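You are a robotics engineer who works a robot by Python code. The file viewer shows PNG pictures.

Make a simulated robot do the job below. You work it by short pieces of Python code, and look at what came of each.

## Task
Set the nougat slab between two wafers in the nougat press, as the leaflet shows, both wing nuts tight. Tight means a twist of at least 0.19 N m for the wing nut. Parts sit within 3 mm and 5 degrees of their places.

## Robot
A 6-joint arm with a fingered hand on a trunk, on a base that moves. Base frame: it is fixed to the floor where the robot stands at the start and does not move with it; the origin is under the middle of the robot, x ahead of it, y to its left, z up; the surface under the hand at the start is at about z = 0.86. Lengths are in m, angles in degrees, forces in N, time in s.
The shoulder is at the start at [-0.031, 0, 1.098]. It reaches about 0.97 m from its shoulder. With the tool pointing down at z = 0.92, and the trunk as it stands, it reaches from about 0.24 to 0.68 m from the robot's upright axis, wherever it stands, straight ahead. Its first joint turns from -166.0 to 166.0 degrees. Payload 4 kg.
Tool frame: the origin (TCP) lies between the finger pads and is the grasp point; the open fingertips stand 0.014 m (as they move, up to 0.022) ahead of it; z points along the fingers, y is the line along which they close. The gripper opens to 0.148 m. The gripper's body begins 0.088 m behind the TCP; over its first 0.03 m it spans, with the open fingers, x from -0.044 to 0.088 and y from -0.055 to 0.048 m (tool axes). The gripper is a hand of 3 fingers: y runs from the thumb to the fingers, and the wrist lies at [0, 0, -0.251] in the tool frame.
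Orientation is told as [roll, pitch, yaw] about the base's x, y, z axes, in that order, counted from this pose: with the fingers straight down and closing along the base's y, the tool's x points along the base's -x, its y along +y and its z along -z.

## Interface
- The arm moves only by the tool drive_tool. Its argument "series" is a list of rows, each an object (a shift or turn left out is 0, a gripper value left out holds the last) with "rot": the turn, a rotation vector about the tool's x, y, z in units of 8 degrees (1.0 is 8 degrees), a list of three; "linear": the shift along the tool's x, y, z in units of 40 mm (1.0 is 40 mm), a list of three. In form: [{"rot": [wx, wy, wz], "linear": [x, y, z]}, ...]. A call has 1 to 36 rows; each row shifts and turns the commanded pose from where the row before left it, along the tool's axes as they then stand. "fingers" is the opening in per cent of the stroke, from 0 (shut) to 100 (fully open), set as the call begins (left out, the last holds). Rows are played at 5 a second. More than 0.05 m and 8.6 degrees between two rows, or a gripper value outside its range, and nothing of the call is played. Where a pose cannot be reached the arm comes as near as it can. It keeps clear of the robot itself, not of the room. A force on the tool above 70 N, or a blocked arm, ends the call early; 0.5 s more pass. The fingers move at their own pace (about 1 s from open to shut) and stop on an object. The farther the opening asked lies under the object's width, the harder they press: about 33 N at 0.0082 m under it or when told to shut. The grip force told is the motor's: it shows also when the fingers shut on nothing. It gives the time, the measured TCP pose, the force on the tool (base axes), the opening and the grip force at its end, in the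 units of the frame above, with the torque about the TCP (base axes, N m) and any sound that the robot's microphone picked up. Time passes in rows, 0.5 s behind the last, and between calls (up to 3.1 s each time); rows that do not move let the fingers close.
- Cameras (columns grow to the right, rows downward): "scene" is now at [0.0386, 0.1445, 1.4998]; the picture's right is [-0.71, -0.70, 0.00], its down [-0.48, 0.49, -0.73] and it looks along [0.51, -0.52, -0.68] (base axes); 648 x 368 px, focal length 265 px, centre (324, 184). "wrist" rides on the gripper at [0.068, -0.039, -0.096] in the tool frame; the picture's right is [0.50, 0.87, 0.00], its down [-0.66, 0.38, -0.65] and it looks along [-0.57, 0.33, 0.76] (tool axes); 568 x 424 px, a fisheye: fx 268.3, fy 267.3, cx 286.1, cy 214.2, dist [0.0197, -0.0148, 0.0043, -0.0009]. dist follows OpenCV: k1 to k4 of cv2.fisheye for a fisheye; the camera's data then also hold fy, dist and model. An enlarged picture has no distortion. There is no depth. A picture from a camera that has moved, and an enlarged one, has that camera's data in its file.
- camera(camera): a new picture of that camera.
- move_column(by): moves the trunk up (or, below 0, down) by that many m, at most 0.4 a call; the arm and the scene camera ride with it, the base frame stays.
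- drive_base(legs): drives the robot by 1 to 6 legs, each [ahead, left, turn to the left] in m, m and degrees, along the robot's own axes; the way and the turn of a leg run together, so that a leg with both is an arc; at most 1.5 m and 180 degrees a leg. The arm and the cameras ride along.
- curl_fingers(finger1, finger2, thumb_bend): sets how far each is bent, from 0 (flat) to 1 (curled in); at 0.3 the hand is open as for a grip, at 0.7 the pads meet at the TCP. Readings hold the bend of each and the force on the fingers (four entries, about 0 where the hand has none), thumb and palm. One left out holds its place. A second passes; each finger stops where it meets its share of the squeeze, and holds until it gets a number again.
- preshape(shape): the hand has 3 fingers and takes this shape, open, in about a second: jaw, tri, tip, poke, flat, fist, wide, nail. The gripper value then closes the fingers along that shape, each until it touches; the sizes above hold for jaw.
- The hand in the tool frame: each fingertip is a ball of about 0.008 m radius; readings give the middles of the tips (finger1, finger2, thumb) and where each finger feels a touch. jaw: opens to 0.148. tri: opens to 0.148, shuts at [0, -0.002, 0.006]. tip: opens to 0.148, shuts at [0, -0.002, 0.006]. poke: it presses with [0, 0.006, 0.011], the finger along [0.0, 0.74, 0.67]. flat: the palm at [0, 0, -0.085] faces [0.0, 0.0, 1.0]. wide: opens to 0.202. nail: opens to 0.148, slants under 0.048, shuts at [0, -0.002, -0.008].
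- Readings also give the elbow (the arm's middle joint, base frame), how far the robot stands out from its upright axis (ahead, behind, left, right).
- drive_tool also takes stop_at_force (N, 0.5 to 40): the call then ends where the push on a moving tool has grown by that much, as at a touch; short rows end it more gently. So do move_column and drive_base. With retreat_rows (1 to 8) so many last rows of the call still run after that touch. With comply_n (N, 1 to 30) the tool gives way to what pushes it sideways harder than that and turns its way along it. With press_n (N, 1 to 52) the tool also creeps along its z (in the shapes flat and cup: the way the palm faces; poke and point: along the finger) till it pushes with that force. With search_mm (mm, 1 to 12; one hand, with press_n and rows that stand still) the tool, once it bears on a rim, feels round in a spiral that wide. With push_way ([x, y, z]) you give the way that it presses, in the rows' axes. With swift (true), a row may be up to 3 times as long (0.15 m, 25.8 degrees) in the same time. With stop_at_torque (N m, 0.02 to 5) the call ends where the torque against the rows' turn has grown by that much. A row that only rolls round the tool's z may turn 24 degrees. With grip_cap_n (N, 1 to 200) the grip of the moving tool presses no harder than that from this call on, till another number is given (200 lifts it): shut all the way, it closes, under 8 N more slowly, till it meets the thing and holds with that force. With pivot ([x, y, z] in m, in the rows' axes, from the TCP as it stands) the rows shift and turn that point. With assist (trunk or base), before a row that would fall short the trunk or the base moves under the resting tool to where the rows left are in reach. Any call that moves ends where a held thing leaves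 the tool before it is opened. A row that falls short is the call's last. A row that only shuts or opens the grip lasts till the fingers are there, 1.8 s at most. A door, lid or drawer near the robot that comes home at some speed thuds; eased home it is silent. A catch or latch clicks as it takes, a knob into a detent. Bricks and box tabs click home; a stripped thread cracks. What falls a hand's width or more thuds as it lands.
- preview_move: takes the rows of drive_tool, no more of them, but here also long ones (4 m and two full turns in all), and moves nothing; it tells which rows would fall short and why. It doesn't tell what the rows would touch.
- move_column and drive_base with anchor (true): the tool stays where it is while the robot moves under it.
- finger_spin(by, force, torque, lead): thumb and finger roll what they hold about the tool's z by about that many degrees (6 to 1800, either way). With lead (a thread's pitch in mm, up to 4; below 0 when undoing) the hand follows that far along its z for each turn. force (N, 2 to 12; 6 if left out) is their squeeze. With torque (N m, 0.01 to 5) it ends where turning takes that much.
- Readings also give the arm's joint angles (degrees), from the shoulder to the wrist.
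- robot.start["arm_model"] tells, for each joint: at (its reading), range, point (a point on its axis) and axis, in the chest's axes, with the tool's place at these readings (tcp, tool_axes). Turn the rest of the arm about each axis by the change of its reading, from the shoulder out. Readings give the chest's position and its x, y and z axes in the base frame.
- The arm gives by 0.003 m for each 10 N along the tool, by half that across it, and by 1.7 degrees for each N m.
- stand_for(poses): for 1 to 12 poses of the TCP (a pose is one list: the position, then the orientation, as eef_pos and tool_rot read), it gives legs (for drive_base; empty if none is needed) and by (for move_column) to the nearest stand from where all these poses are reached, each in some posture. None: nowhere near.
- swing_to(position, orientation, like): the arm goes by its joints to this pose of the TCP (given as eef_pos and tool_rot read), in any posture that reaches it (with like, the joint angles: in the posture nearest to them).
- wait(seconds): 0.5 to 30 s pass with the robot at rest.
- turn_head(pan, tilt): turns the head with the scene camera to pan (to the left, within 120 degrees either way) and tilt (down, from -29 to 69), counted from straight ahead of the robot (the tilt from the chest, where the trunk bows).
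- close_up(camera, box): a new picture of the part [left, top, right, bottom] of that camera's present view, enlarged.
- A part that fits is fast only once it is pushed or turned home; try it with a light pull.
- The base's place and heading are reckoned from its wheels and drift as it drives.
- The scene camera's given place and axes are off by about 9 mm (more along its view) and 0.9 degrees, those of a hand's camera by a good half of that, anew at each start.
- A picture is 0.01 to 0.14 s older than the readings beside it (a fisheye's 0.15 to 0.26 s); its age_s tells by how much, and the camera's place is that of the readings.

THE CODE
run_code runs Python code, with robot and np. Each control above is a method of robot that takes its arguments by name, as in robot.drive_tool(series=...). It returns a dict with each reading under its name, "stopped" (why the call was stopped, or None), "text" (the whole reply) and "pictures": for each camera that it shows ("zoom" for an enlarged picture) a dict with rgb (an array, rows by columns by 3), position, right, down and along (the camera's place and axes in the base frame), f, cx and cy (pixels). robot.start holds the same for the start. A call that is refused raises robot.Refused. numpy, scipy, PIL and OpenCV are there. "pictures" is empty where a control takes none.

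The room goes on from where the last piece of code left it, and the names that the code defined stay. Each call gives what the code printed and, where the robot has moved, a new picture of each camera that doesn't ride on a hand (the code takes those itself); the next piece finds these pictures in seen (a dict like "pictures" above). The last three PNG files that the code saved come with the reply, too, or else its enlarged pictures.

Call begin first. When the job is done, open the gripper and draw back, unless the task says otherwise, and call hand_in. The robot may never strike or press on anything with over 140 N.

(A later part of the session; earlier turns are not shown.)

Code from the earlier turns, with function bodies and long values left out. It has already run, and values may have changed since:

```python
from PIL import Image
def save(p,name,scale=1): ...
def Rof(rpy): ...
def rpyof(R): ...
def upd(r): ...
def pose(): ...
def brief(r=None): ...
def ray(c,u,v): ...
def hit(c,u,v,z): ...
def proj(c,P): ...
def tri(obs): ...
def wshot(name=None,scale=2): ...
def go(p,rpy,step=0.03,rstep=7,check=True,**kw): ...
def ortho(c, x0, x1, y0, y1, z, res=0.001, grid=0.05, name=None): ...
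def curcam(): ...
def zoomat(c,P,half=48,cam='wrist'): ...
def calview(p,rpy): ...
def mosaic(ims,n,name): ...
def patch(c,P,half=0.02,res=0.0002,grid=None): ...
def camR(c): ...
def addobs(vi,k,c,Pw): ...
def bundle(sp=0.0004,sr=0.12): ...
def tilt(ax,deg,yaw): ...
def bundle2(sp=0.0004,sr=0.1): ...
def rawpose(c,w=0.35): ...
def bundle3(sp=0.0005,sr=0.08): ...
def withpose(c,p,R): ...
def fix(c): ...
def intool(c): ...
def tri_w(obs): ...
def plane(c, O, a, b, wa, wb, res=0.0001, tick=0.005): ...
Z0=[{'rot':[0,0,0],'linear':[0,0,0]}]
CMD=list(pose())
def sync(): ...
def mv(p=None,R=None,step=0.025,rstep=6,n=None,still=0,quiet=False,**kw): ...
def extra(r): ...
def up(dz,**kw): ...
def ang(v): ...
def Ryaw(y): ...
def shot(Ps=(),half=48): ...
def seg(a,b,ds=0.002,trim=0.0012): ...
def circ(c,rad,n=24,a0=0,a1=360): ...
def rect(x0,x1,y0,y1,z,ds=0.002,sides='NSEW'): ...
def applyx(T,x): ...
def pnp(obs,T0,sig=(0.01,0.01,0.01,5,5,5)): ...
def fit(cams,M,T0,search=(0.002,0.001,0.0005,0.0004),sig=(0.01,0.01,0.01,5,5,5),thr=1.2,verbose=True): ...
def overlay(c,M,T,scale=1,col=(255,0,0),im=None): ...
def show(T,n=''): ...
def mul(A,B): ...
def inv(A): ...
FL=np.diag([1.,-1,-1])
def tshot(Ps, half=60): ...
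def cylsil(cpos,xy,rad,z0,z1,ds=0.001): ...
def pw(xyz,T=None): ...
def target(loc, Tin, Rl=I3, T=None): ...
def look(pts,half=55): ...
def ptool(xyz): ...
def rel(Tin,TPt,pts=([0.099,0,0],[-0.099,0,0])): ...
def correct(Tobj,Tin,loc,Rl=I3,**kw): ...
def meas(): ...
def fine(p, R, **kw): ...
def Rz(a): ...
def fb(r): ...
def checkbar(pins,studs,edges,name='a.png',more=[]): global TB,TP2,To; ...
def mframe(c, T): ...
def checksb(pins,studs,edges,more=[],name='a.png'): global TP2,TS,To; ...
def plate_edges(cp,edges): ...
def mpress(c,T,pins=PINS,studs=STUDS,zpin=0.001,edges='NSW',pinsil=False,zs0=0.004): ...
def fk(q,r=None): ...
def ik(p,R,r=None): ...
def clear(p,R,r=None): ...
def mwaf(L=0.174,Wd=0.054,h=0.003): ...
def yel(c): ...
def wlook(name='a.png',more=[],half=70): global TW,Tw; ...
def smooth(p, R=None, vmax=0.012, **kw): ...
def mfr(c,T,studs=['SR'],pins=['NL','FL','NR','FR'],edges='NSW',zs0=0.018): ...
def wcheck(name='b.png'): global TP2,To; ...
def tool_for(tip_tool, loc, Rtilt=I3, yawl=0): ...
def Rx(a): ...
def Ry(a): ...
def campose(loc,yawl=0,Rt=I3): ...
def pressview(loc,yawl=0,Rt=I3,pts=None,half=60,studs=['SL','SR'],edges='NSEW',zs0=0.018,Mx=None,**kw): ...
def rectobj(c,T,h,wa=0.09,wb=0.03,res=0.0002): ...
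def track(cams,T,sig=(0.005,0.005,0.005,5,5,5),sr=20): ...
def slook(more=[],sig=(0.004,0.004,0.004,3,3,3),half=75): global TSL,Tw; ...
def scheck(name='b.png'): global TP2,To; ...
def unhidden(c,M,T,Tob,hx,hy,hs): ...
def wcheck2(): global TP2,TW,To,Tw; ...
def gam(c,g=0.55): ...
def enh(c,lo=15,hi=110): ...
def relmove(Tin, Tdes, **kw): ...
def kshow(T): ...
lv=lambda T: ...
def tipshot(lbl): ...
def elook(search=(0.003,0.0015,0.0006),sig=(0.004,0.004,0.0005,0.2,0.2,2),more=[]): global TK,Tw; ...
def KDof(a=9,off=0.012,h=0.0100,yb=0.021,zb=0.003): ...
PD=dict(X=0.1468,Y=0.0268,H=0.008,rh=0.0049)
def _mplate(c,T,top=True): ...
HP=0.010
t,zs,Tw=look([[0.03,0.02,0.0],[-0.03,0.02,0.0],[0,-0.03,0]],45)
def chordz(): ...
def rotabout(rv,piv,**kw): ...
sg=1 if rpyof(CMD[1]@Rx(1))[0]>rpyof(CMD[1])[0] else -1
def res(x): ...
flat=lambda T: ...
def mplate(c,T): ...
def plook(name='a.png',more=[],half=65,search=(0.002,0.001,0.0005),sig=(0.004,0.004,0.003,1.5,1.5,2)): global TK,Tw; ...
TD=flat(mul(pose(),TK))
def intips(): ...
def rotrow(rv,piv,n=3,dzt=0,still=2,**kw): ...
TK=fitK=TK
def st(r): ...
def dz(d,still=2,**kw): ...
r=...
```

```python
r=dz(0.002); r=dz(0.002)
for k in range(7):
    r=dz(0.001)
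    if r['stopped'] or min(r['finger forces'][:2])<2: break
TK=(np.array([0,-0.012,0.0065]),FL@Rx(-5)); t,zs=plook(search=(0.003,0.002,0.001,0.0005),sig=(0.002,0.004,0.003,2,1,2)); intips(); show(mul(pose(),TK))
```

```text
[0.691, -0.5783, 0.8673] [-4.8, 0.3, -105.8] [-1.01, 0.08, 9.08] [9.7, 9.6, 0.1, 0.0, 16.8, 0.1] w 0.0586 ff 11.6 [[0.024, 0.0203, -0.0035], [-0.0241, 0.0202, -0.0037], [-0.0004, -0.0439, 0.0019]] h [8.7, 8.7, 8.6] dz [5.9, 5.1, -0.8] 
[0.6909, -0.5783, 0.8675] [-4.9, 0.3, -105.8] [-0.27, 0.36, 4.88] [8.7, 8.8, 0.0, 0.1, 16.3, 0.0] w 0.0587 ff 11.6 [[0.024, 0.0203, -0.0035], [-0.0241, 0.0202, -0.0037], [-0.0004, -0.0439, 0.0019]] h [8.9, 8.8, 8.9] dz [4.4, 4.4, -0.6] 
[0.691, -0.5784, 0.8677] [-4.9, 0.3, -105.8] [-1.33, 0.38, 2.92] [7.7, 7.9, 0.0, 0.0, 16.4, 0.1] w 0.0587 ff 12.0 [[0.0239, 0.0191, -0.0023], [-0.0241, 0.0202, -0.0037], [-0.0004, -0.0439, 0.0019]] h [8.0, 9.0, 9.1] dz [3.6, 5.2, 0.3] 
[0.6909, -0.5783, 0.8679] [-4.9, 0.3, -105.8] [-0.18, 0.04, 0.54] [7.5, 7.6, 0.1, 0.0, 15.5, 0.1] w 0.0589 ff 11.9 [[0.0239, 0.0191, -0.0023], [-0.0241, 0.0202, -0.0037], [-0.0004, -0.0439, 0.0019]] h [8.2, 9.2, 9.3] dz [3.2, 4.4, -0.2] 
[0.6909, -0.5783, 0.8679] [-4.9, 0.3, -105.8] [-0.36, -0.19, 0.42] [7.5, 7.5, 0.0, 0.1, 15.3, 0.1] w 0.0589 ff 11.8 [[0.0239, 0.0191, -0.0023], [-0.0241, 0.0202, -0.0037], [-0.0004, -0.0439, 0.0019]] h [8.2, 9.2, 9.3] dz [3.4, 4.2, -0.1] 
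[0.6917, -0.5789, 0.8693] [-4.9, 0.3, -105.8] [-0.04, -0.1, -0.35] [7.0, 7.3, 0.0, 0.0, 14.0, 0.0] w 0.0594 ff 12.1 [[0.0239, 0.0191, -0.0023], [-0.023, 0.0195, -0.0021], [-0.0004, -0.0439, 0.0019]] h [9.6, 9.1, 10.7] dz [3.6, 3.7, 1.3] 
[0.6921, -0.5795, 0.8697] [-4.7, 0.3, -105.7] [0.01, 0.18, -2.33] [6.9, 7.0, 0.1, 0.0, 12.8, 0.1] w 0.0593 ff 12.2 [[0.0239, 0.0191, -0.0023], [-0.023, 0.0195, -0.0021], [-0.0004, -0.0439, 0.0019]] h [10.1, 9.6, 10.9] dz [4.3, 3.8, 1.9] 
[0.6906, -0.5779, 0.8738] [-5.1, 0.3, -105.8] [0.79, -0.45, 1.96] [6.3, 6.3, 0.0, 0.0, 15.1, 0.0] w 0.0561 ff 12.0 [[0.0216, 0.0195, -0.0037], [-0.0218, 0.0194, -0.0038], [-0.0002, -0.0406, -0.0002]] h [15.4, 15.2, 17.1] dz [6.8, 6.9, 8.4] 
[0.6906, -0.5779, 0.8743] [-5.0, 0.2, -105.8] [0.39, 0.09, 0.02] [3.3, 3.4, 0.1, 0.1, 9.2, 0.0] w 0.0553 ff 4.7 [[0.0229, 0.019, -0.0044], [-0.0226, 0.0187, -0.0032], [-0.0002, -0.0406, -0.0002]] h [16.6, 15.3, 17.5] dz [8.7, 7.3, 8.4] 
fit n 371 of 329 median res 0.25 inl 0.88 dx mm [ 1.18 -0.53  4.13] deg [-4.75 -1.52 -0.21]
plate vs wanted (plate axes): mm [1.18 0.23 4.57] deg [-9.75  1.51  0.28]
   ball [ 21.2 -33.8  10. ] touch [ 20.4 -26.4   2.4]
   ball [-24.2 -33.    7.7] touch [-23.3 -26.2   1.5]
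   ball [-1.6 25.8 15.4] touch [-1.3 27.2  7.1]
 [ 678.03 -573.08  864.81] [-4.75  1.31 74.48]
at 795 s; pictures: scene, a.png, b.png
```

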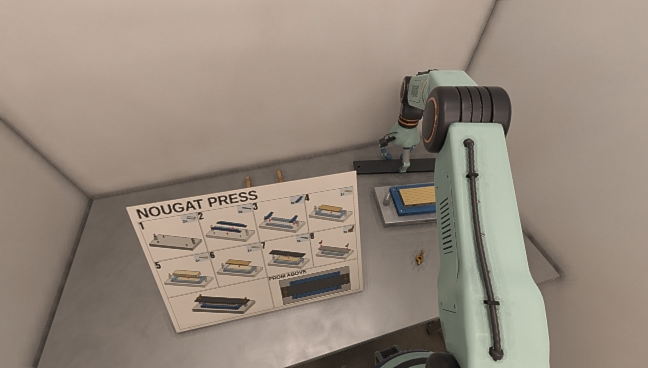

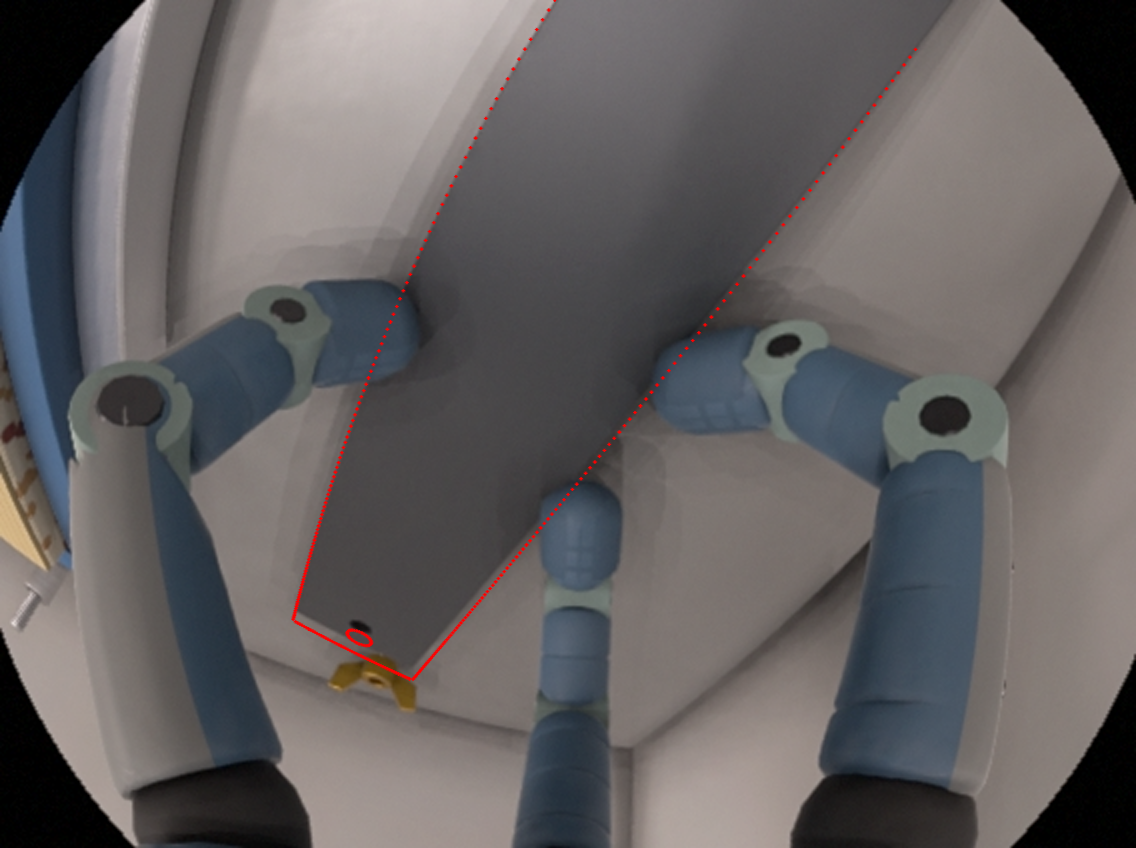

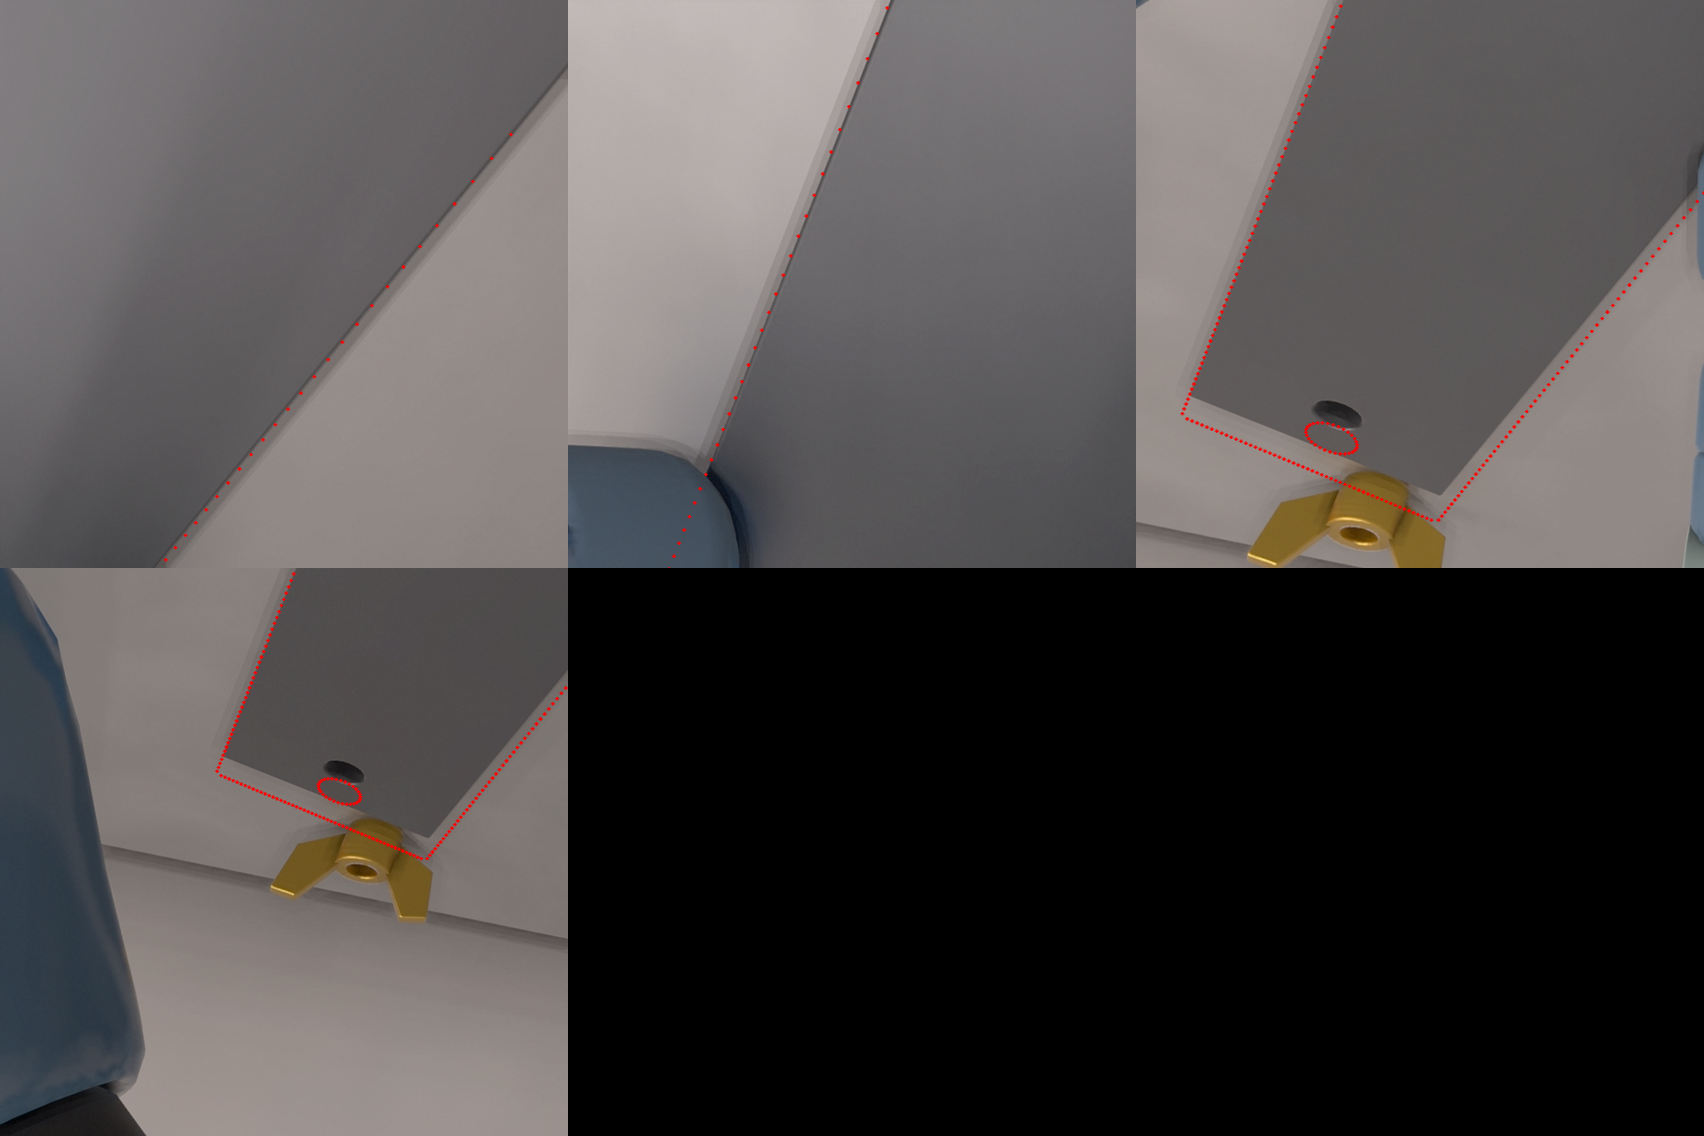

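```python
r=upd(robot.drive_tool(series=[{'linear':(CMD[1].T@[0,0,0.0015]/0.04).tolist()}]*4+Z0*4,fingers=56)); CMD[0]=CMD[0]+[0,0,0.006]; st(r)
up(0.03,step=0.01,still=2); sync()
KD=KDof(a=10,off=0.019); Td=mul(TD,inv(KD)); print(Td[0],rpyof(Td[1]))
mv([0.685,-0.59,0.95],[0,0,-100]); mv(Td[0]+[0,0,0.07],Td[1]); mv(Td[0]+[0,0,0.022],Td[1],step=0.015,still=3)
def mplate(c,T):
    M=np.vstack([_mplate(c,T),seg([-0.1469,0.0267,PD['H']-0.0001],[0.1469,0.0267,PD['H']-0.0001])])
    return M[(M[:,0]<0.10)&~((M[:,1]>0.02)&(M[:,0]>-0.035)&(M[:,0]<0.0))&~((M[:,1]>0.02)&(M[:,0]>0.03))&~((M[:,1]<-0.02)&(M[:,0]>-0.12)&(M[:,0]<-0.07))]
def plook(name='a.png',more=[],half=60,search=(0.002,0.001,0.0005),sig=(0.004,0.004,0.003,1.5,1.5,2)):
    global TK,Tw
    t,zs,Tw=look([pw(q,TK) for q in [[0.04,-0.005,HP],[-0.045,0.005,HP],[-0.125,0.005,HP]]]+more,half)
    M=mplate(t,TK)
    TK=fit([gam(c) for c in zs[:3]+[t]],M,TK,search=search,sig=sig,thr=3); kshow(TK)
    Image.fromarray(overlay(gam(t,0.8),M,TK,2)).save(name); mosaic([overlay(gam(z,0.7),M,TK) for z in zs],3,'b.png'); return t,zs
TK=mul(inv(pose()),TD); t,zs=plook(search=(0.002,0.001,0.0005),sig=(0.004,0.004,0.001,0.2,0.2,2))
TD=flat(mul(pose(),TK)); show(TD); Td=mul(TD,inv(KD)); fine(Td[0]+[0,0,0.008],Td[1],step=0.005,still=3)
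TK=mul(inv(pose()),TD); t,zs=plook(sig=(0.004,0.004,0.001,0.2,0.2,2))
```

```text
[0.6922, -0.5781, 0.8786] [-4.8, 0.4, -105.8] [-0.03, 0.51, 0.26] [0.1, 0.0, 0.0, 0.0, 0.1, 0.0] w 0.0838 ff 0.1 [[0.0429, 0.024, 0.0058], [-0.0426, 0.0248, 0.0057], [-0.0006, -0.0505, 0.0051]] h [10.6, 10.0, 17.2] dz [None, None, None] 
t 798.4 pos [0.6903, -0.5778, 0.9101] rot [-4.8, 0.4, -105.8] F [-1.1, -0.1, 0.4] T [-0.01, 0.03, -0.02] w 0.0835 ff 0.0 stop None
   err [-2.5  0.9 -2.1] [ 0.19 -0.2   0.02] {'mean force': [-0.21, 0.05, -0.1]}
[ 0.66960709 -0.61213528  0.87740103] [-1.00000000e+01 -1.27222187e-14 -1.58642164e+01]
t 799.3 pos [0.687, -0.5907, 0.949] rot [0.1, -0.2, -100.0] F [0.2, 0.2, 0.6] T [-0.02, 0.01, 0.02] w 0.0835 ff 0.1 stop None
   err [ 2.  -0.7 -1. ] [-0.21 -0.06  0.  ] {}
t 802.8 pos [0.673, -0.6131, 0.9451] rot [-10.4, -0.1, -15.9] F [0.0, 0.4, -0.1] T [0.01, 0.0, 0.0] w 0.0835 ff 0.1 stop None
   err [ 3.4 -1.  -2.3] [-0.41  0.01 -0.04] {}
t 804.2 pos [0.6708, -0.6122, 0.9] rot [-10.4, -0.1, -16.0] F [-0.7, 0.8, -0.2] T [0.01, 0.08, -0.01] w 0.0835 ff 0.1 stop None
   err [ 1.2 -0.1  0.6] [-0.41  0.01 -0.14] {'mean force': [-0.07, 0.21, -0.08]}
fit n 559 of 323 median res 0.29 inl 0.9 dx mm [1.83 0.59 0.22] deg [-0.13 -0.31 -0.06]
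plate vs wanted (plate axes): mm [  0.55   3.15 -22.64] deg [-0.2  -0.53  0.25]
 [ 678.71 -573.45  860.8 ] [ 0.    0.   74.26]
t 805.7 pos [0.6681, -0.6114, 0.8851] rot [-9.9, -0.2, -15.5] F [0.4, -0.2, 0.5] T [-0.03, 0.01, -0.02] w 0.0835 ff 0.1 stop None
   err [1.5 0.  0.4] [-0.41 -0.17  0.12] {'mean force': [0.29, 0.25, -0.33]}
fit n 556 of 323 median res 0.39 inl 0.92 dx mm [0.24 0.57 0.03] deg [-0.09 -0.53  0.11]
plate vs wanted (plate axes): mm [ 0.76  0.25 -7.89] deg [-0.34  0.01 -0.26]
at 806 s; pictures: scene, a.png, b.png
```

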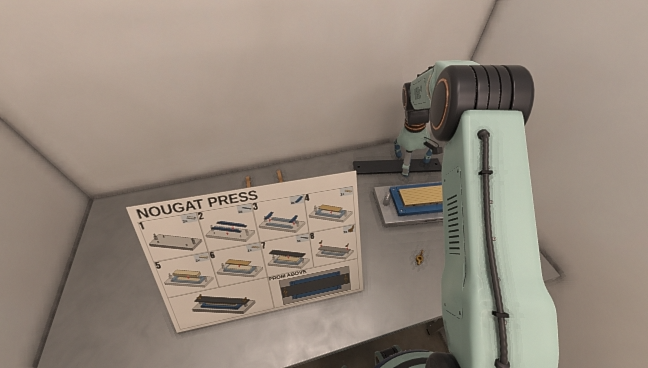

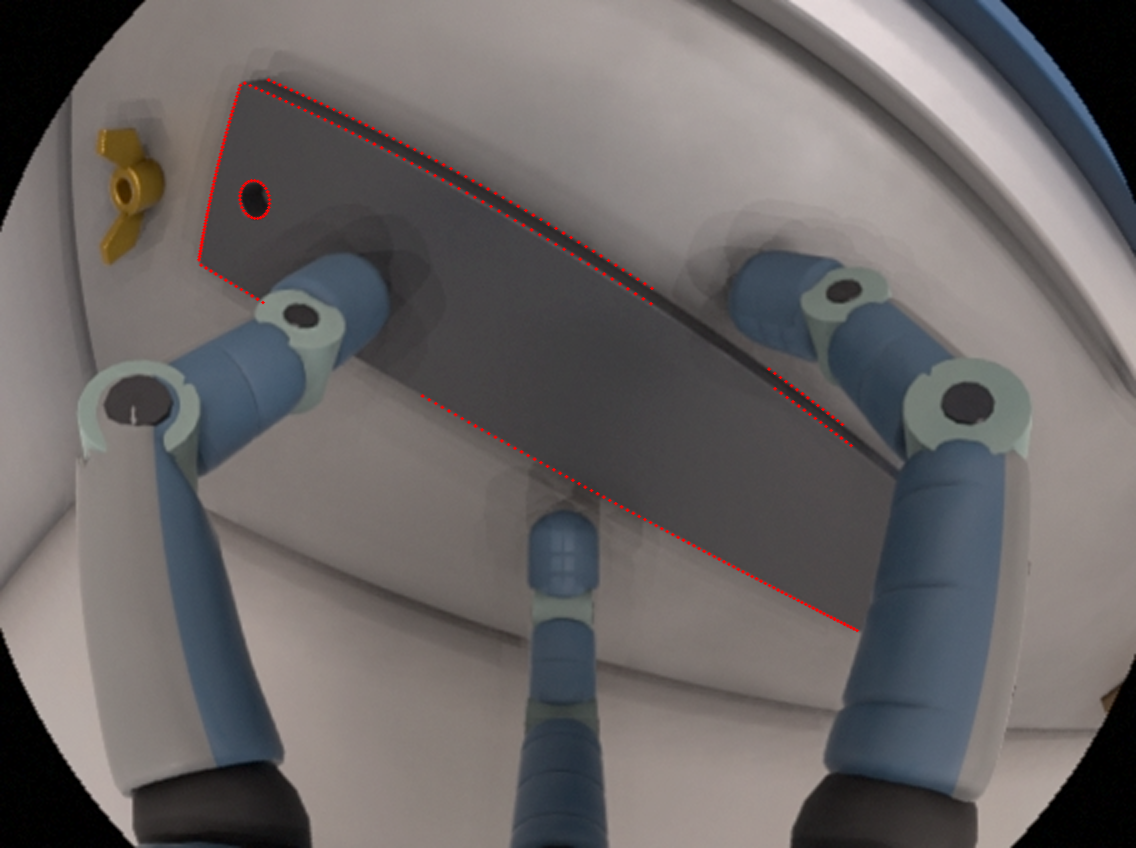

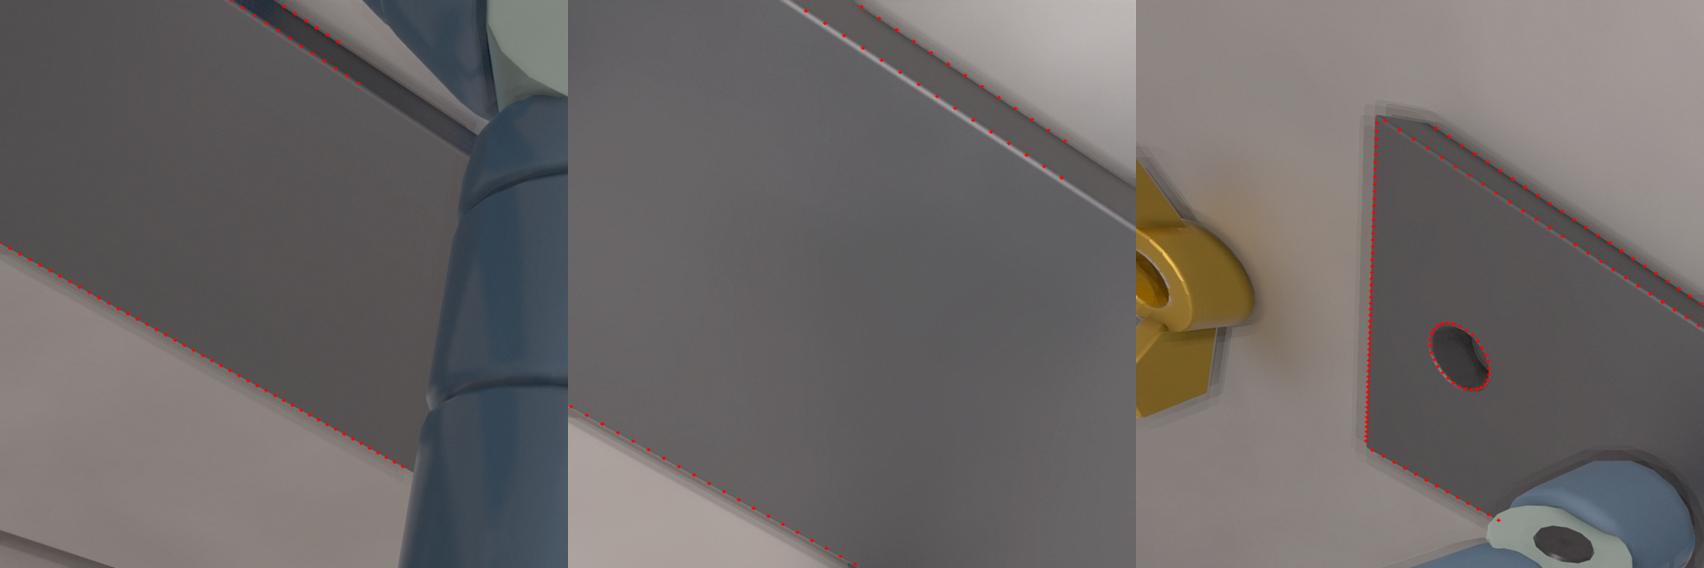

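```python
r=upd(robot.drive_tool(series=Z0*4,fingers=45.5)); st(r)
r=dz(-0.005)
for k in range(13):
    r=dz(-0.001)
    if r['mean force'][2]>13: break
r=upd(robot.drive_tool(series=Z0*10,fingers=35,grip_cap_n=23)); st(r)
r=upd(robot.wait(seconds=4)); st(r)
r=dz(0.002); r=dz(0.001)
Tn=mul(inv(pose()),TD); TK=(Tn[0]-0.007*Tn[1][:,0],Tn[1])
t,zs=plook(search=(0.006,0.003,0.001,0.0005),sig=(0.002,0.006,0.001,0.5,0.5,1)); chordz(); intips()
```

```text
[0.6682, -0.6114, 0.8852] [-9.9, -0.3, -15.5] [-0.08, 0.01, -0.07] [0.0, 0.0, 0.0, 0.0, 0.0, 0.0] w 0.0672 ff 0.0 [[0.0363, 0.021, 0.0028], [-0.0359, 0.02, 0.0029], [0.0004, -0.0415, 0.0027]] h [18.1, 18.6, 29.2] dz [None, None, None] 
[0.6686, -0.6133, 0.8786] [-9.9, -0.3, -15.5] [-0.09, -0.3, -0.09] [0.1, 0.0, 0.0, 0.0, 0.0, 0.1] w 0.0672 ff 0.1 [[0.0363, 0.021, 0.0028], [-0.0359, 0.02, 0.0029], [0.0004, -0.0415, 0.0027]] h [11.5, 12.0, 22.6] dz [None, None, None] 
[0.6686, -0.6134, 0.8787] [-9.9, -0.3, -15.5] [-0.24, -0.17, -0.51] [0.1, 0.0, 0.0, 0.0, 0.1, 0.0] w 0.0672 ff 0.0 [[0.0363, 0.021, 0.0028], [-0.0359, 0.02, 0.0029], [0.0004, -0.0415, 0.0027]] h [11.6, 12.1, 22.7] dz [None, None, None] 
[0.6685, -0.6121, 0.8782] [-9.9, -0.3, -15.5] [0.25, 0.18, -0.22] [0.1, 0.0, 0.1, 0.0, 0.0, 0.0] w 0.0672 ff 0.0 [[0.0363, 0.021, 0.0028], [-0.0359, 0.02, 0.0029], [0.0004, -0.0415, 0.0027]] h [11.1, 11.6, 22.2] dz [None, None, None] 
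[0.6674, -0.6123, 0.8766] [-9.9, -0.3, -15.5] [-0.02, 0.24, 0.26] [0.1, 0.0, 0.1, 0.1, 0.1, 0.0] w 0.0672 ff 0.1 [[0.0363, 0.021, 0.0028], [-0.0359, 0.02, 0.0029], [0.0004, -0.0415, 0.0027]] h [9.5, 10.0, 20.6] dz [None, None, None] 
[0.6678, -0.6113, 0.8764] [-9.9, -0.3, -15.5] [-0.4, -0.21, 0.96] [1.8, 0.5, 0.0, 0.0, 0.1, 0.0] w 0.0672 ff 0.0 [[0.0363, 0.021, 0.0028], [-0.0356, 0.0198, 0.0037], [0.0004, -0.0415, 0.0027]] h [9.3, 9.0, 20.4] dz [9.1, 8.4, None] 
[0.6674, -0.6112, 0.8763] [-9.7, 0.1, -15.4] [0.0, 0.68, 4.06] [1.9, 1.8, 0.0, 0.1, 0.1, 0.0] w 0.0672 ff 0.0 [[0.0363, 0.021, 0.0028], [-0.0357, 0.0219, 0.0031], [0.0004, -0.0415, 0.0027]] h [9.6, 9.0, 20.1] dz [8.3, 9.0, None] 
[0.6681, -0.6116, 0.8765] [-9.5, -0.1, -15.6] [0.34, 0.93, 6.3] [3.8, 2.5, 0.0, 0.1, 0.0, 0.1] w 0.0675 ff 0.1 [[0.0363, 0.021, 0.0028], [-0.0354, 0.0206, 0.0028], [0.0004, -0.0415, 0.0027]] h [9.7, 9.9, 20.2] dz [8.8, 9.3, None] 
[0.6678, -0.6113, 0.8762] [-9.5, 0.1, -15.6] [0.32, 0.54, 7.64] [4.7, 3.5, 0.0, 0.0, 0.1, 0.1] w 0.0672 ff 0.2 [[0.0363, 0.021, 0.0028], [-0.0356, 0.0199, 0.0028], [0.0004, -0.0415, 0.0027]] h [9.5, 9.6, 19.9] dz [9.5, 8.6, None] 
[0.668, -0.6115, 0.8764] [-9.5, 0.0, -15.6] [-0.07, 0.38, 8.36] [4.7, 3.8, 0.0, 0.1, 0.1, 0.1] w 0.0676 ff 0.0 [[0.0363, 0.021, 0.0028], [-0.0356, 0.0199, 0.0028], [0.0004, -0.0415, 0.0027]] h [9.7, 9.9, 20.1] dz [9.2, 8.9, None] 
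[0.668, -0.6116, 0.8764] [-9.4, -0.1, -15.5] [-0.31, 0.03, 10.63] [5.9, 4.7, 0.1, 0.1, 0.0, 0.0] w 0.0676 ff 0.0 [[0.0363, 0.021, 0.0028], [-0.0356, 0.0199, 0.0028], [0.0004, -0.0415, 0.0027]] h [9.6, 9.9, 20.0] dz [8.8, 9.3, None] 
[0.6678, -0.6117, 0.876] [-9.5, 0.1, -15.7] [0.05, -0.73, 11.6] [8.2, 3.5, 0.0, 0.0, 0.0, 0.0] w 0.0672 ff 0.1 [[0.0363, 0.021, 0.0028], [-0.0356, 0.0208, 0.0032], [0.0004, -0.0415, 0.0027]] h [9.3, 8.8, 19.7] dz [9.6, 9.5, None] 
[0.6679, -0.6117, 0.876] [-9.4, 0.0, -15.7] [-0.19, -0.73, 14.69] [8.5, 6.4, 0.0, 0.0, 0.0, 0.1] w 0.0672 ff 0.1 [[0.0363, 0.021, 0.0028], [-0.0356, 0.0208, 0.0032], [0.0004, -0.0415, 0.0027]] h [9.3, 8.9, 19.6] dz [9.1, 9.3, None] 
[0.6679, -0.6122, 0.8696] [-9.8, 0.0, -15.5] [-0.12, 0.27, 3.86] [2.3, 2.6, 0.0, 0.0, 0.0, 0.1] w 0.0504 ff 0.1 [[0.0324, 0.0172, -0.0057], [-0.0331, 0.0179, -0.0057], [-0.0003, -0.0335, -0.0051]] h [11.8, 11.7, 19.8] dz [2.4, 2.2, None] stopped in row 10: the held thing left the tool; the commanded pose is now the measured one
[0.6696, -0.6091, 0.8711] [-9.6, -0.1, -15.7] [0.08, 1.9, 3.51] [19.0, 18.2, 0.0, 0.1, 0.0, 0.1] w 0.0529 ff 0.1 [[0.0322, 0.0176, -0.0051], [-0.0318, 0.0169, -0.0052], [0.0003, -0.0334, -0.006]] h [12.6, 13.0, 22.1] dz [7.0, 7.5, None] 
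[0.6684, -0.6116, 0.8724] [-9.8, 0.0, -15.5] [0.68, 1.66, 0.18] [24.4, 24.0, 0.0, 0.1, 0.1, 0.0] w 0.0529 ff 0.0 [[0.0322, 0.0176, -0.0051], [-0.0318, 0.0169, -0.0052], [0.0003, -0.0334, -0.006]] h [13.9, 14.1, 23.5] dz [7.0, 6.6, None] 
[0.6696, -0.6131, 0.8705] [-9.8, 0.0, -15.5] [-0.5, 1.29, -0.08] [27.5, 26.4, 0.0, 0.0, 0.0, 0.0] w 0.0529 ff 0.1 [[0.0322, 0.0176, -0.0051], [-0.0318, 0.0169, -0.0052], [0.0003, -0.0334, -0.006]] h [12.0, 12.2, 21.6] dz [6.8, 7.1, None] 
fit n 539 of 323 median res 0.37 inl 0.95 dx mm [-2.11 -0.07  1.7 ] deg [-0.07 -0.62 -0.14]
plate vs wanted (plate axes): mm [-5.91 -0.26  5.12] deg [-0.59  0.13  0.  ]
   nail in plate frame mm [-13.31   0.21   4.79]
   ball [-15.1  32.3  13.7] touch [-15.1  27.8   6.8]
   ball [-15.7 -31.7  13.3] touch [-14.5 -26.1   5.9]
   ball [-65.2   0.3  23.1] touch None
at 827 s; pictures: scene, a.png, b.png
```

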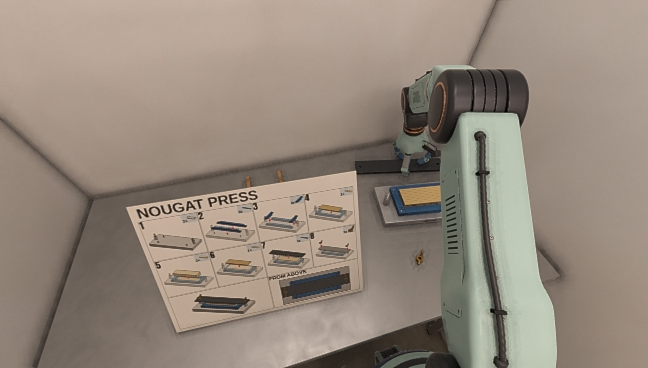

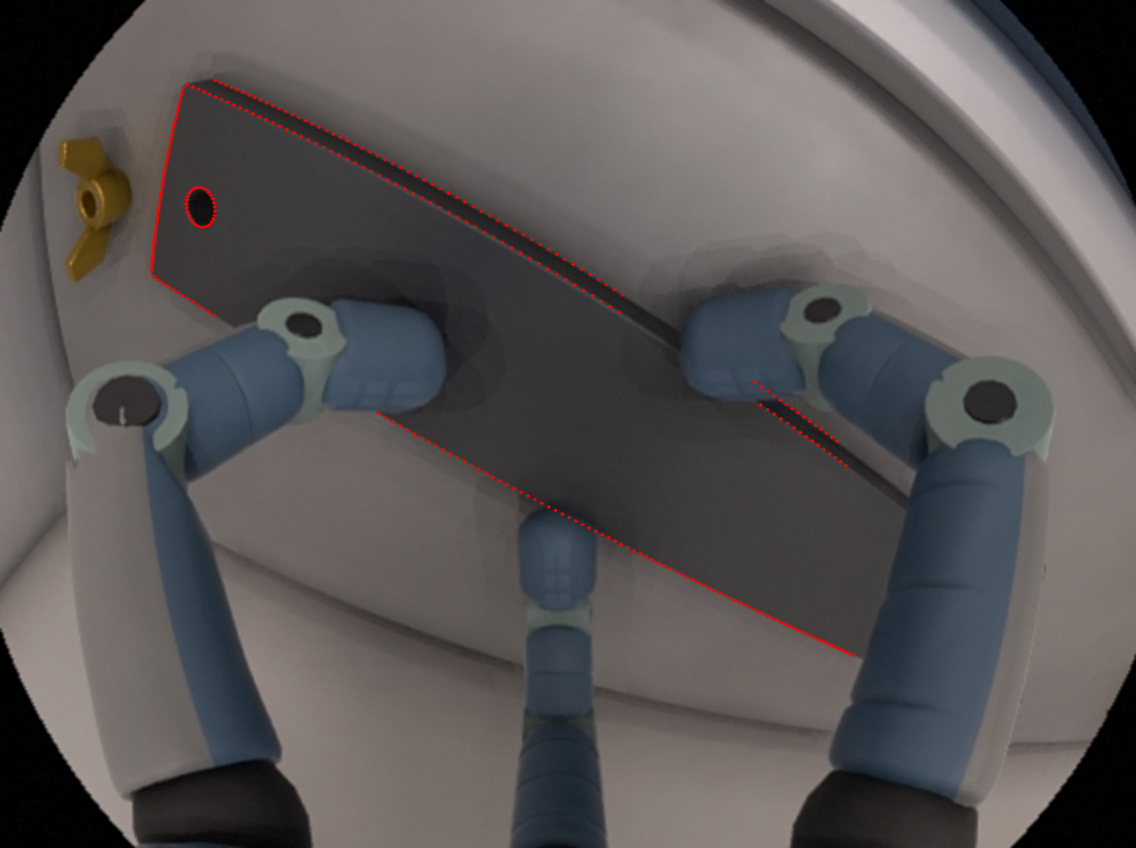

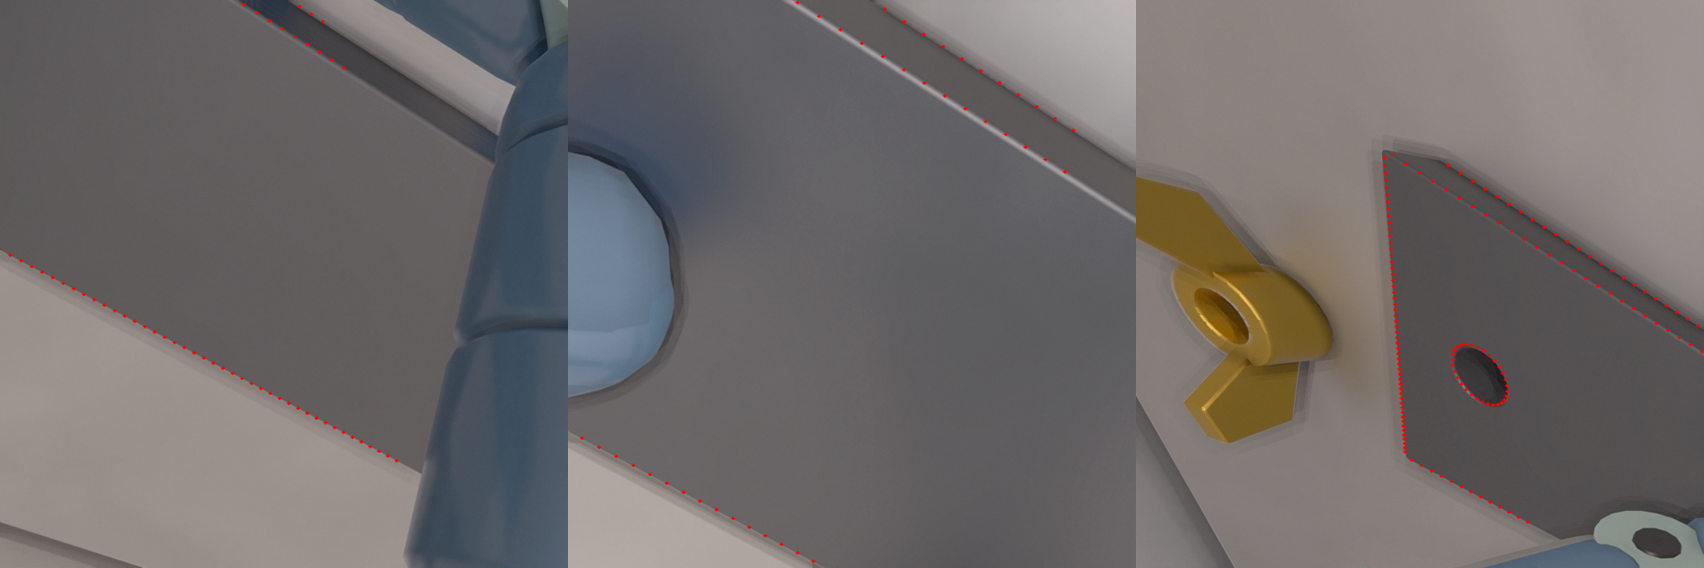

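```python
sync(); r=dz(0.002)
r=mv(CMD[0]+[0.012,0.045,0],step=0.004,still=2,quiet=True); st(r)
r=rotrow([-7*sg,0,0],[0,0.0205,0.003],n=7); st(r)
r=upd(robot.curl_fingers(thumb_bend=0.36)); st(r); print(r['bend'],r['shape'])
r=upd(robot.wait(seconds=2)); st(r)
KD=KDof(a=17,off=0.0135,h=0.005,yb=0.0208,zb=0.0031); TK=KD
t,zs=plook(search=(0.002,0.001,0.0005),sig=(0.002,0.004,0.001,1,0.5,1)); chordz(); intips()
```

```text
[0.669, -0.6117, 0.8714] [-9.9, 0.0, -15.5] [-0.23, 0.16, -4.04] [29.7, 29.2, 0.1, 0.0, 0.0, 0.1] w 0.0532 ff 0.1 [[0.0322, 0.0176, -0.0051], [-0.033, 0.0174, -0.0048], [0.0003, -0.0334, -0.006]] h [12.9, 12.6, 22.6] dz [7.9, 7.9, None] 
[0.6821, -0.5667, 0.873] [-9.9, -0.1, -15.5] [-0.15, -0.54, -2.96] [30.5, 30.6, 0.0, 0.1, 0.0, 0.0] w 0.0538 ff 0.0 [[0.0318, 0.0187, -0.0052], [-0.0316, 0.019, -0.0058], [0.0003, -0.0334, -0.006]] h [14.4, 15.0, 24.2] dz [8.0, 9.2, None] 
[0.6818, -0.5653, 0.875] [-16.7, 0.2, -15.5] [0.12, -0.01, -3.74] [-0.02, -0.02, 0.02] [30.3, 30.4, 0.1, 0.0, 0.0, 0.0] [[0.0318, 0.0187, -0.0052], [-0.0316, 0.019, -0.0058], [0.0003, -0.0334, -0.006]] [[0.0275, 0.0218, 0.0026], [-0.0272, 0.0211, 0.0024], None] 
[0.6818, -0.5653, 0.875] [-16.7, 0.2, -15.5] [0.12, -0.01, -3.74] [30.3, 30.4, 0.1, 0.0, 0.0, 0.0] w 0.0538 ff 0.0 [[0.0318, 0.0187, -0.0052], [-0.0316, 0.019, -0.0058], [0.0003, -0.0334, -0.006]] h [14.2, 14.5, 29.8] dz [7.8, 8.2, None] 
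[0.6814, -0.5659, 0.875] [-16.8, 0.3, -15.5] [0.0, -0.28, -0.07] [11.3, 11.4, 0.0, 0.0, 0.0, 0.0] w 0.0765 ff 11.0 [[0.0311, 0.0191, -0.0043], [-0.0316, 0.019, -0.0058], [0.0003, -0.0656, 0.0055]] h [13.3, 14.4, 28.2] dz [7.2, 8.9, None] 
[0.57, 0.57, 0.41] fingers
[0.6814, -0.5659, 0.875] [-16.8, 0.3, -15.5] [0.11, 0.12, -0.57] [11.6, 11.6, 0.0, 0.0, 0.0, 0.0] w 0.0765 ff 11.3 [[0.0311, 0.0191, -0.0043], [-0.0316, 0.019, -0.0058], [0.0003, -0.0656, 0.0055]] h [13.3, 14.4, 28.2] dz [7.1, 8.3, None] 
fit n 431 of 323 median res 0.33 inl 0.96 dx mm [-0.69 -0.19  2.85] deg [ 0.14 -0.91  0.64]
plate vs wanted (plate axes): mm [-1.01 -0.69 -2.67] deg [-1.06  0.14 -0.34]
   nail in plate frame mm [-12.51   0.48   7.65]
   ball [-12.2  31.4  15.8] touch [-11.8  27.3   8.2]
   ball [-11.5 -31.3  16.1] touch [-11.9 -26.6   7.6]
   ball [-95.9  -0.1  30.4] touch None
at 836 s; pictures: scene, a.png, b.png
```

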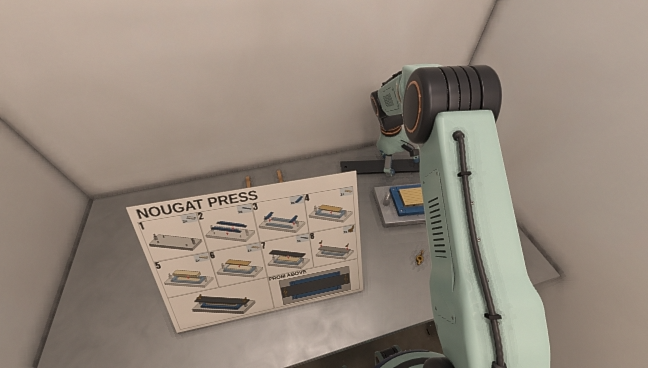

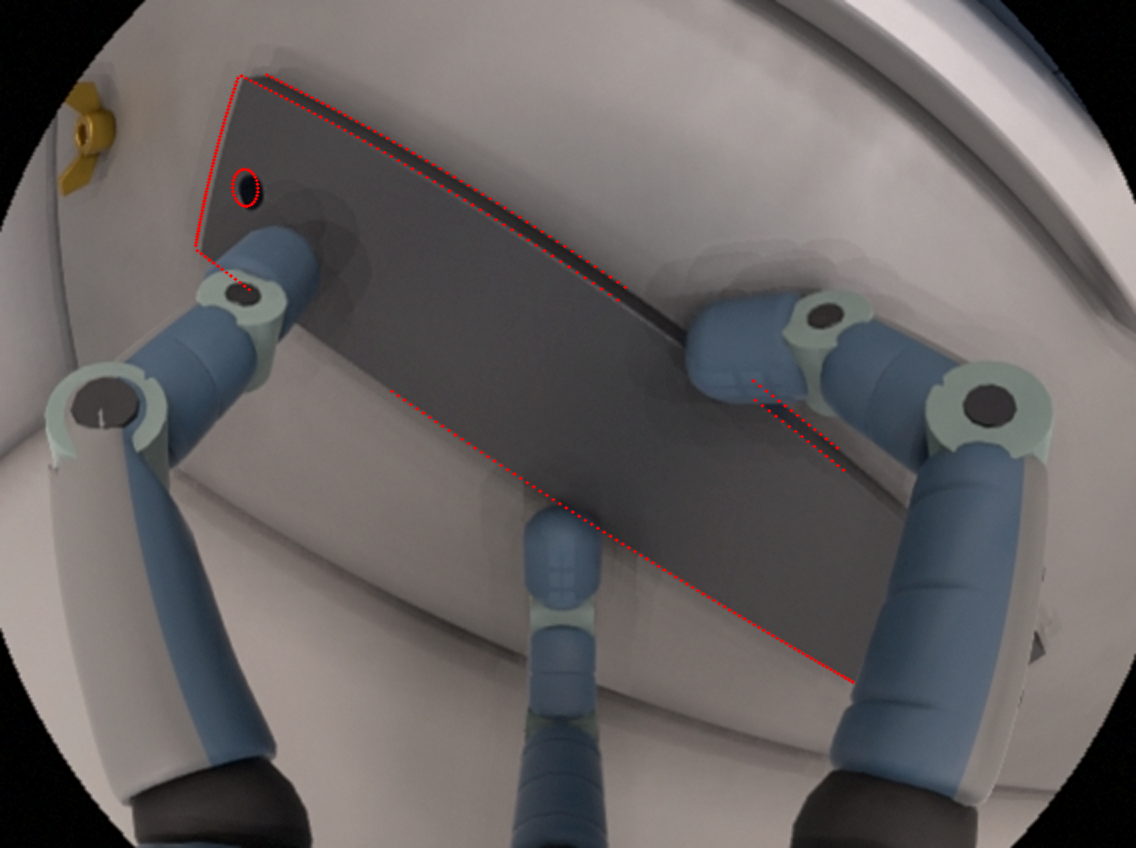

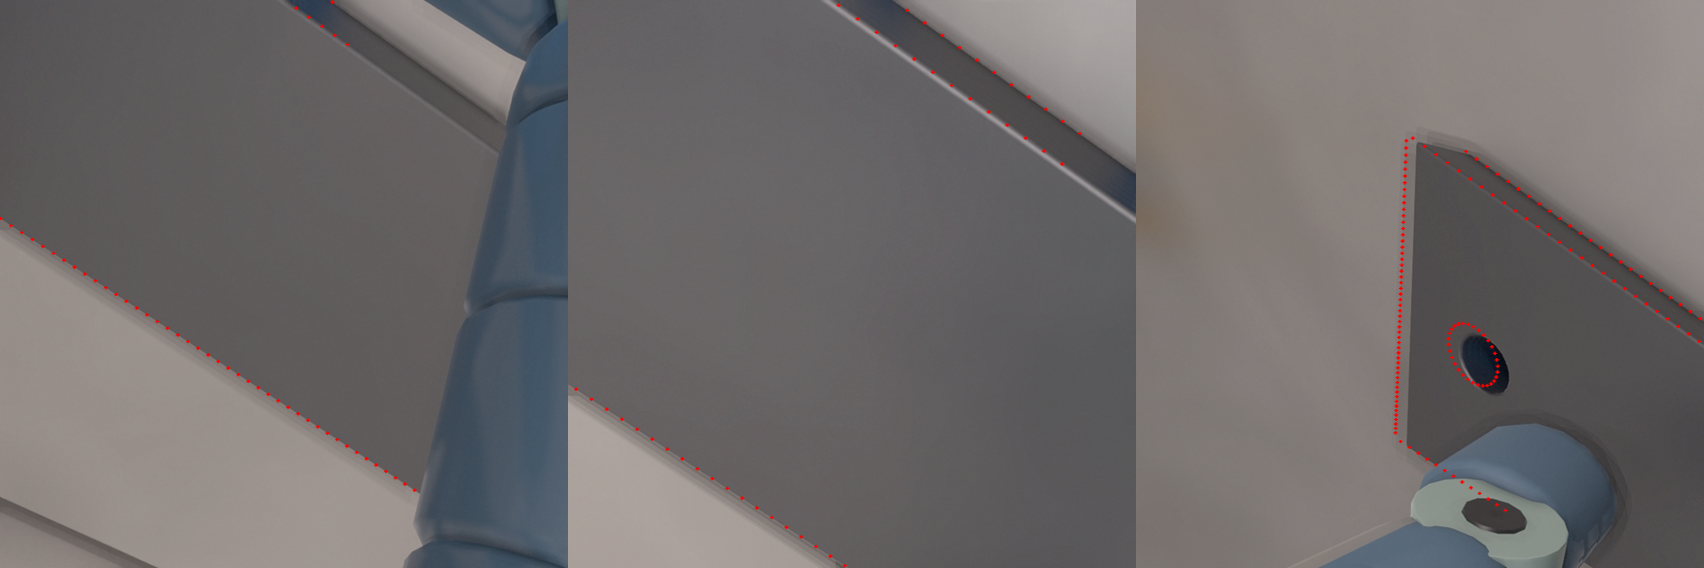

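```python
for k in range(7):
    r=dz(-0.001)
    if r['mean force'][2]>12: break
r=upd(robot.drive_tool(series=Z0*8,grip_cap_n=46)); st(r)
r=upd(robot.wait(seconds=3)); st(r)
TK=(TK[0]+0.003*TK[1][:,0]+0.002*TK[1][:,2],TK[1])
t,zs=plook(search=(0.003,0.0015,0.0005),sig=(0.002,0.004,0.001,1,0.5,1)); chordz(); intips()
```

```text
[0.6818, -0.5648, 0.8755] [-16.8, 0.3, -15.5] [0.43, -0.08, -0.11] [11.7, 11.8, 0.1, 0.1, 0.0, 0.0] w 0.0769 ff 11.7 [[0.0311, 0.0191, -0.0043], [-0.0316, 0.019, -0.0058], [0.0003, -0.0656, 0.0055]] h [13.8, 14.9, 28.7] dz [7.1, 7.9, None] 
[0.6818, -0.5648, 0.8753] [-16.7, 0.1, -15.5] [0.12, 0.19, 0.03] [12.3, 11.9, 0.0, 0.0, 0.0, 0.1] w 0.0765 ff 12.3 [[0.0314, 0.0191, -0.0051], [-0.0316, 0.019, -0.0058], [0.0003, -0.0656, 0.0055]] h [14.3, 14.8, 28.4] dz [8.1, 9.5, None] 
[0.6818, -0.5649, 0.8751] [-16.5, 0.2, -15.4] [0.18, 1.85, 4.73] [12.6, 12.5, 0.0, 0.0, 0.1, 0.0] w 0.0768 ff 12.8 [[0.0314, 0.0191, -0.0051], [-0.0316, 0.019, -0.0058], [0.0003, -0.0656, 0.0055]] h [14.2, 14.7, 28.0] dz [8.1, 8.5, None] 
[0.6814, -0.5641, 0.8744] [-16.5, 0.2, -15.4] [-0.19, 0.84, 6.38] [13.4, 13.0, 0.1, 0.0, 0.1, 0.0] w 0.0764 ff 13.3 [[0.0314, 0.0191, -0.0051], [-0.0316, 0.0177, -0.0057], [0.0003, -0.0656, 0.0055]] h [13.5, 14.2, 27.3] dz [9.0, 8.1, None] 
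[0.6815, -0.5641, 0.874] [-16.3, 0.0, -15.4] [-0.62, 1.36, 8.55] [13.8, 13.4, 0.1, 0.2, 0.0, 0.0] w 0.0764 ff 13.4 [[0.0314, 0.0191, -0.0051], [-0.0316, 0.0177, -0.0057], [0.0003, -0.0656, 0.0055]] h [13.0, 14.0, 26.6] dz [8.1, 8.2, None] 
[0.6811, -0.5634, 0.8749] [-16.2, 0.0, -15.4] [-0.2, 2.19, 10.45] [14.6, 13.8, 0.0, 0.0, 0.0, 0.0] w 0.0763 ff 14.2 [[0.0314, 0.0191, -0.0051], [-0.0316, 0.0177, -0.0057], [0.0003, -0.0656, 0.0055]] h [14.0, 14.9, 27.4] dz [7.4, 7.4, None] 
[0.6812, -0.5635, 0.8747] [-16.2, 0.0, -15.4] [-0.1, 1.82, 10.45] [14.7, 13.6, 0.0, 0.0, 0.0, 0.1] w 0.0766 ff 13.8 [[0.0323, 0.0184, -0.0054], [-0.0318, 0.0182, -0.0058], [0.0003, -0.0656, 0.0055]] h [14.3, 14.7, 27.2] dz [7.3, 8.2, None] 
[0.6812, -0.5636, 0.8746] [-16.2, 0.0, -15.4] [0.24, 3.2, 10.16] [14.6, 13.7, 0.1, 0.1, 0.0, 0.0] w 0.0819 ff 14.6 [[0.0323, 0.0184, -0.0054], [-0.0318, 0.0182, -0.0058], [0.0004, -0.0718, 0.0057]] h [14.2, 14.6, 28.7] dz [7.5, 8.1, None] 
[0.6812, -0.5636, 0.8746] [-16.2, 0.0, -15.4] [0.09, 3.17, 10.48] [14.8, 13.7, 0.0, 0.0, 0.0, 0.0] w 0.0819 ff 14.0 [[0.0323, 0.0184, -0.0054], [-0.0318, 0.0182, -0.0058], [0.0004, -0.0718, 0.0057]] h [14.2, 14.6, 28.7] dz [7.9, 8.2, None] 
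fit n 526 of 323 median res 0.38 inl 0.93 dx mm [ 0.38 -0.94  0.42] deg [0.47 0.49 0.07]
plate vs wanted (plate axes): mm [ 0.98 -0.3  -0.81] deg [-0.61  0.61 -0.55]
   nail in plate frame mm [-14.54   0.09   5.65]
   ball [-14.8  32.3  14.8] touch [-14.6  27.4   6.5]
   ball [-14.2 -31.8  14.6] touch [-14.9 -27.    6.3]
   ball [-104.1   -0.6   29.3] touch None
at 847 s; pictures: scene, a.png, b.png
```

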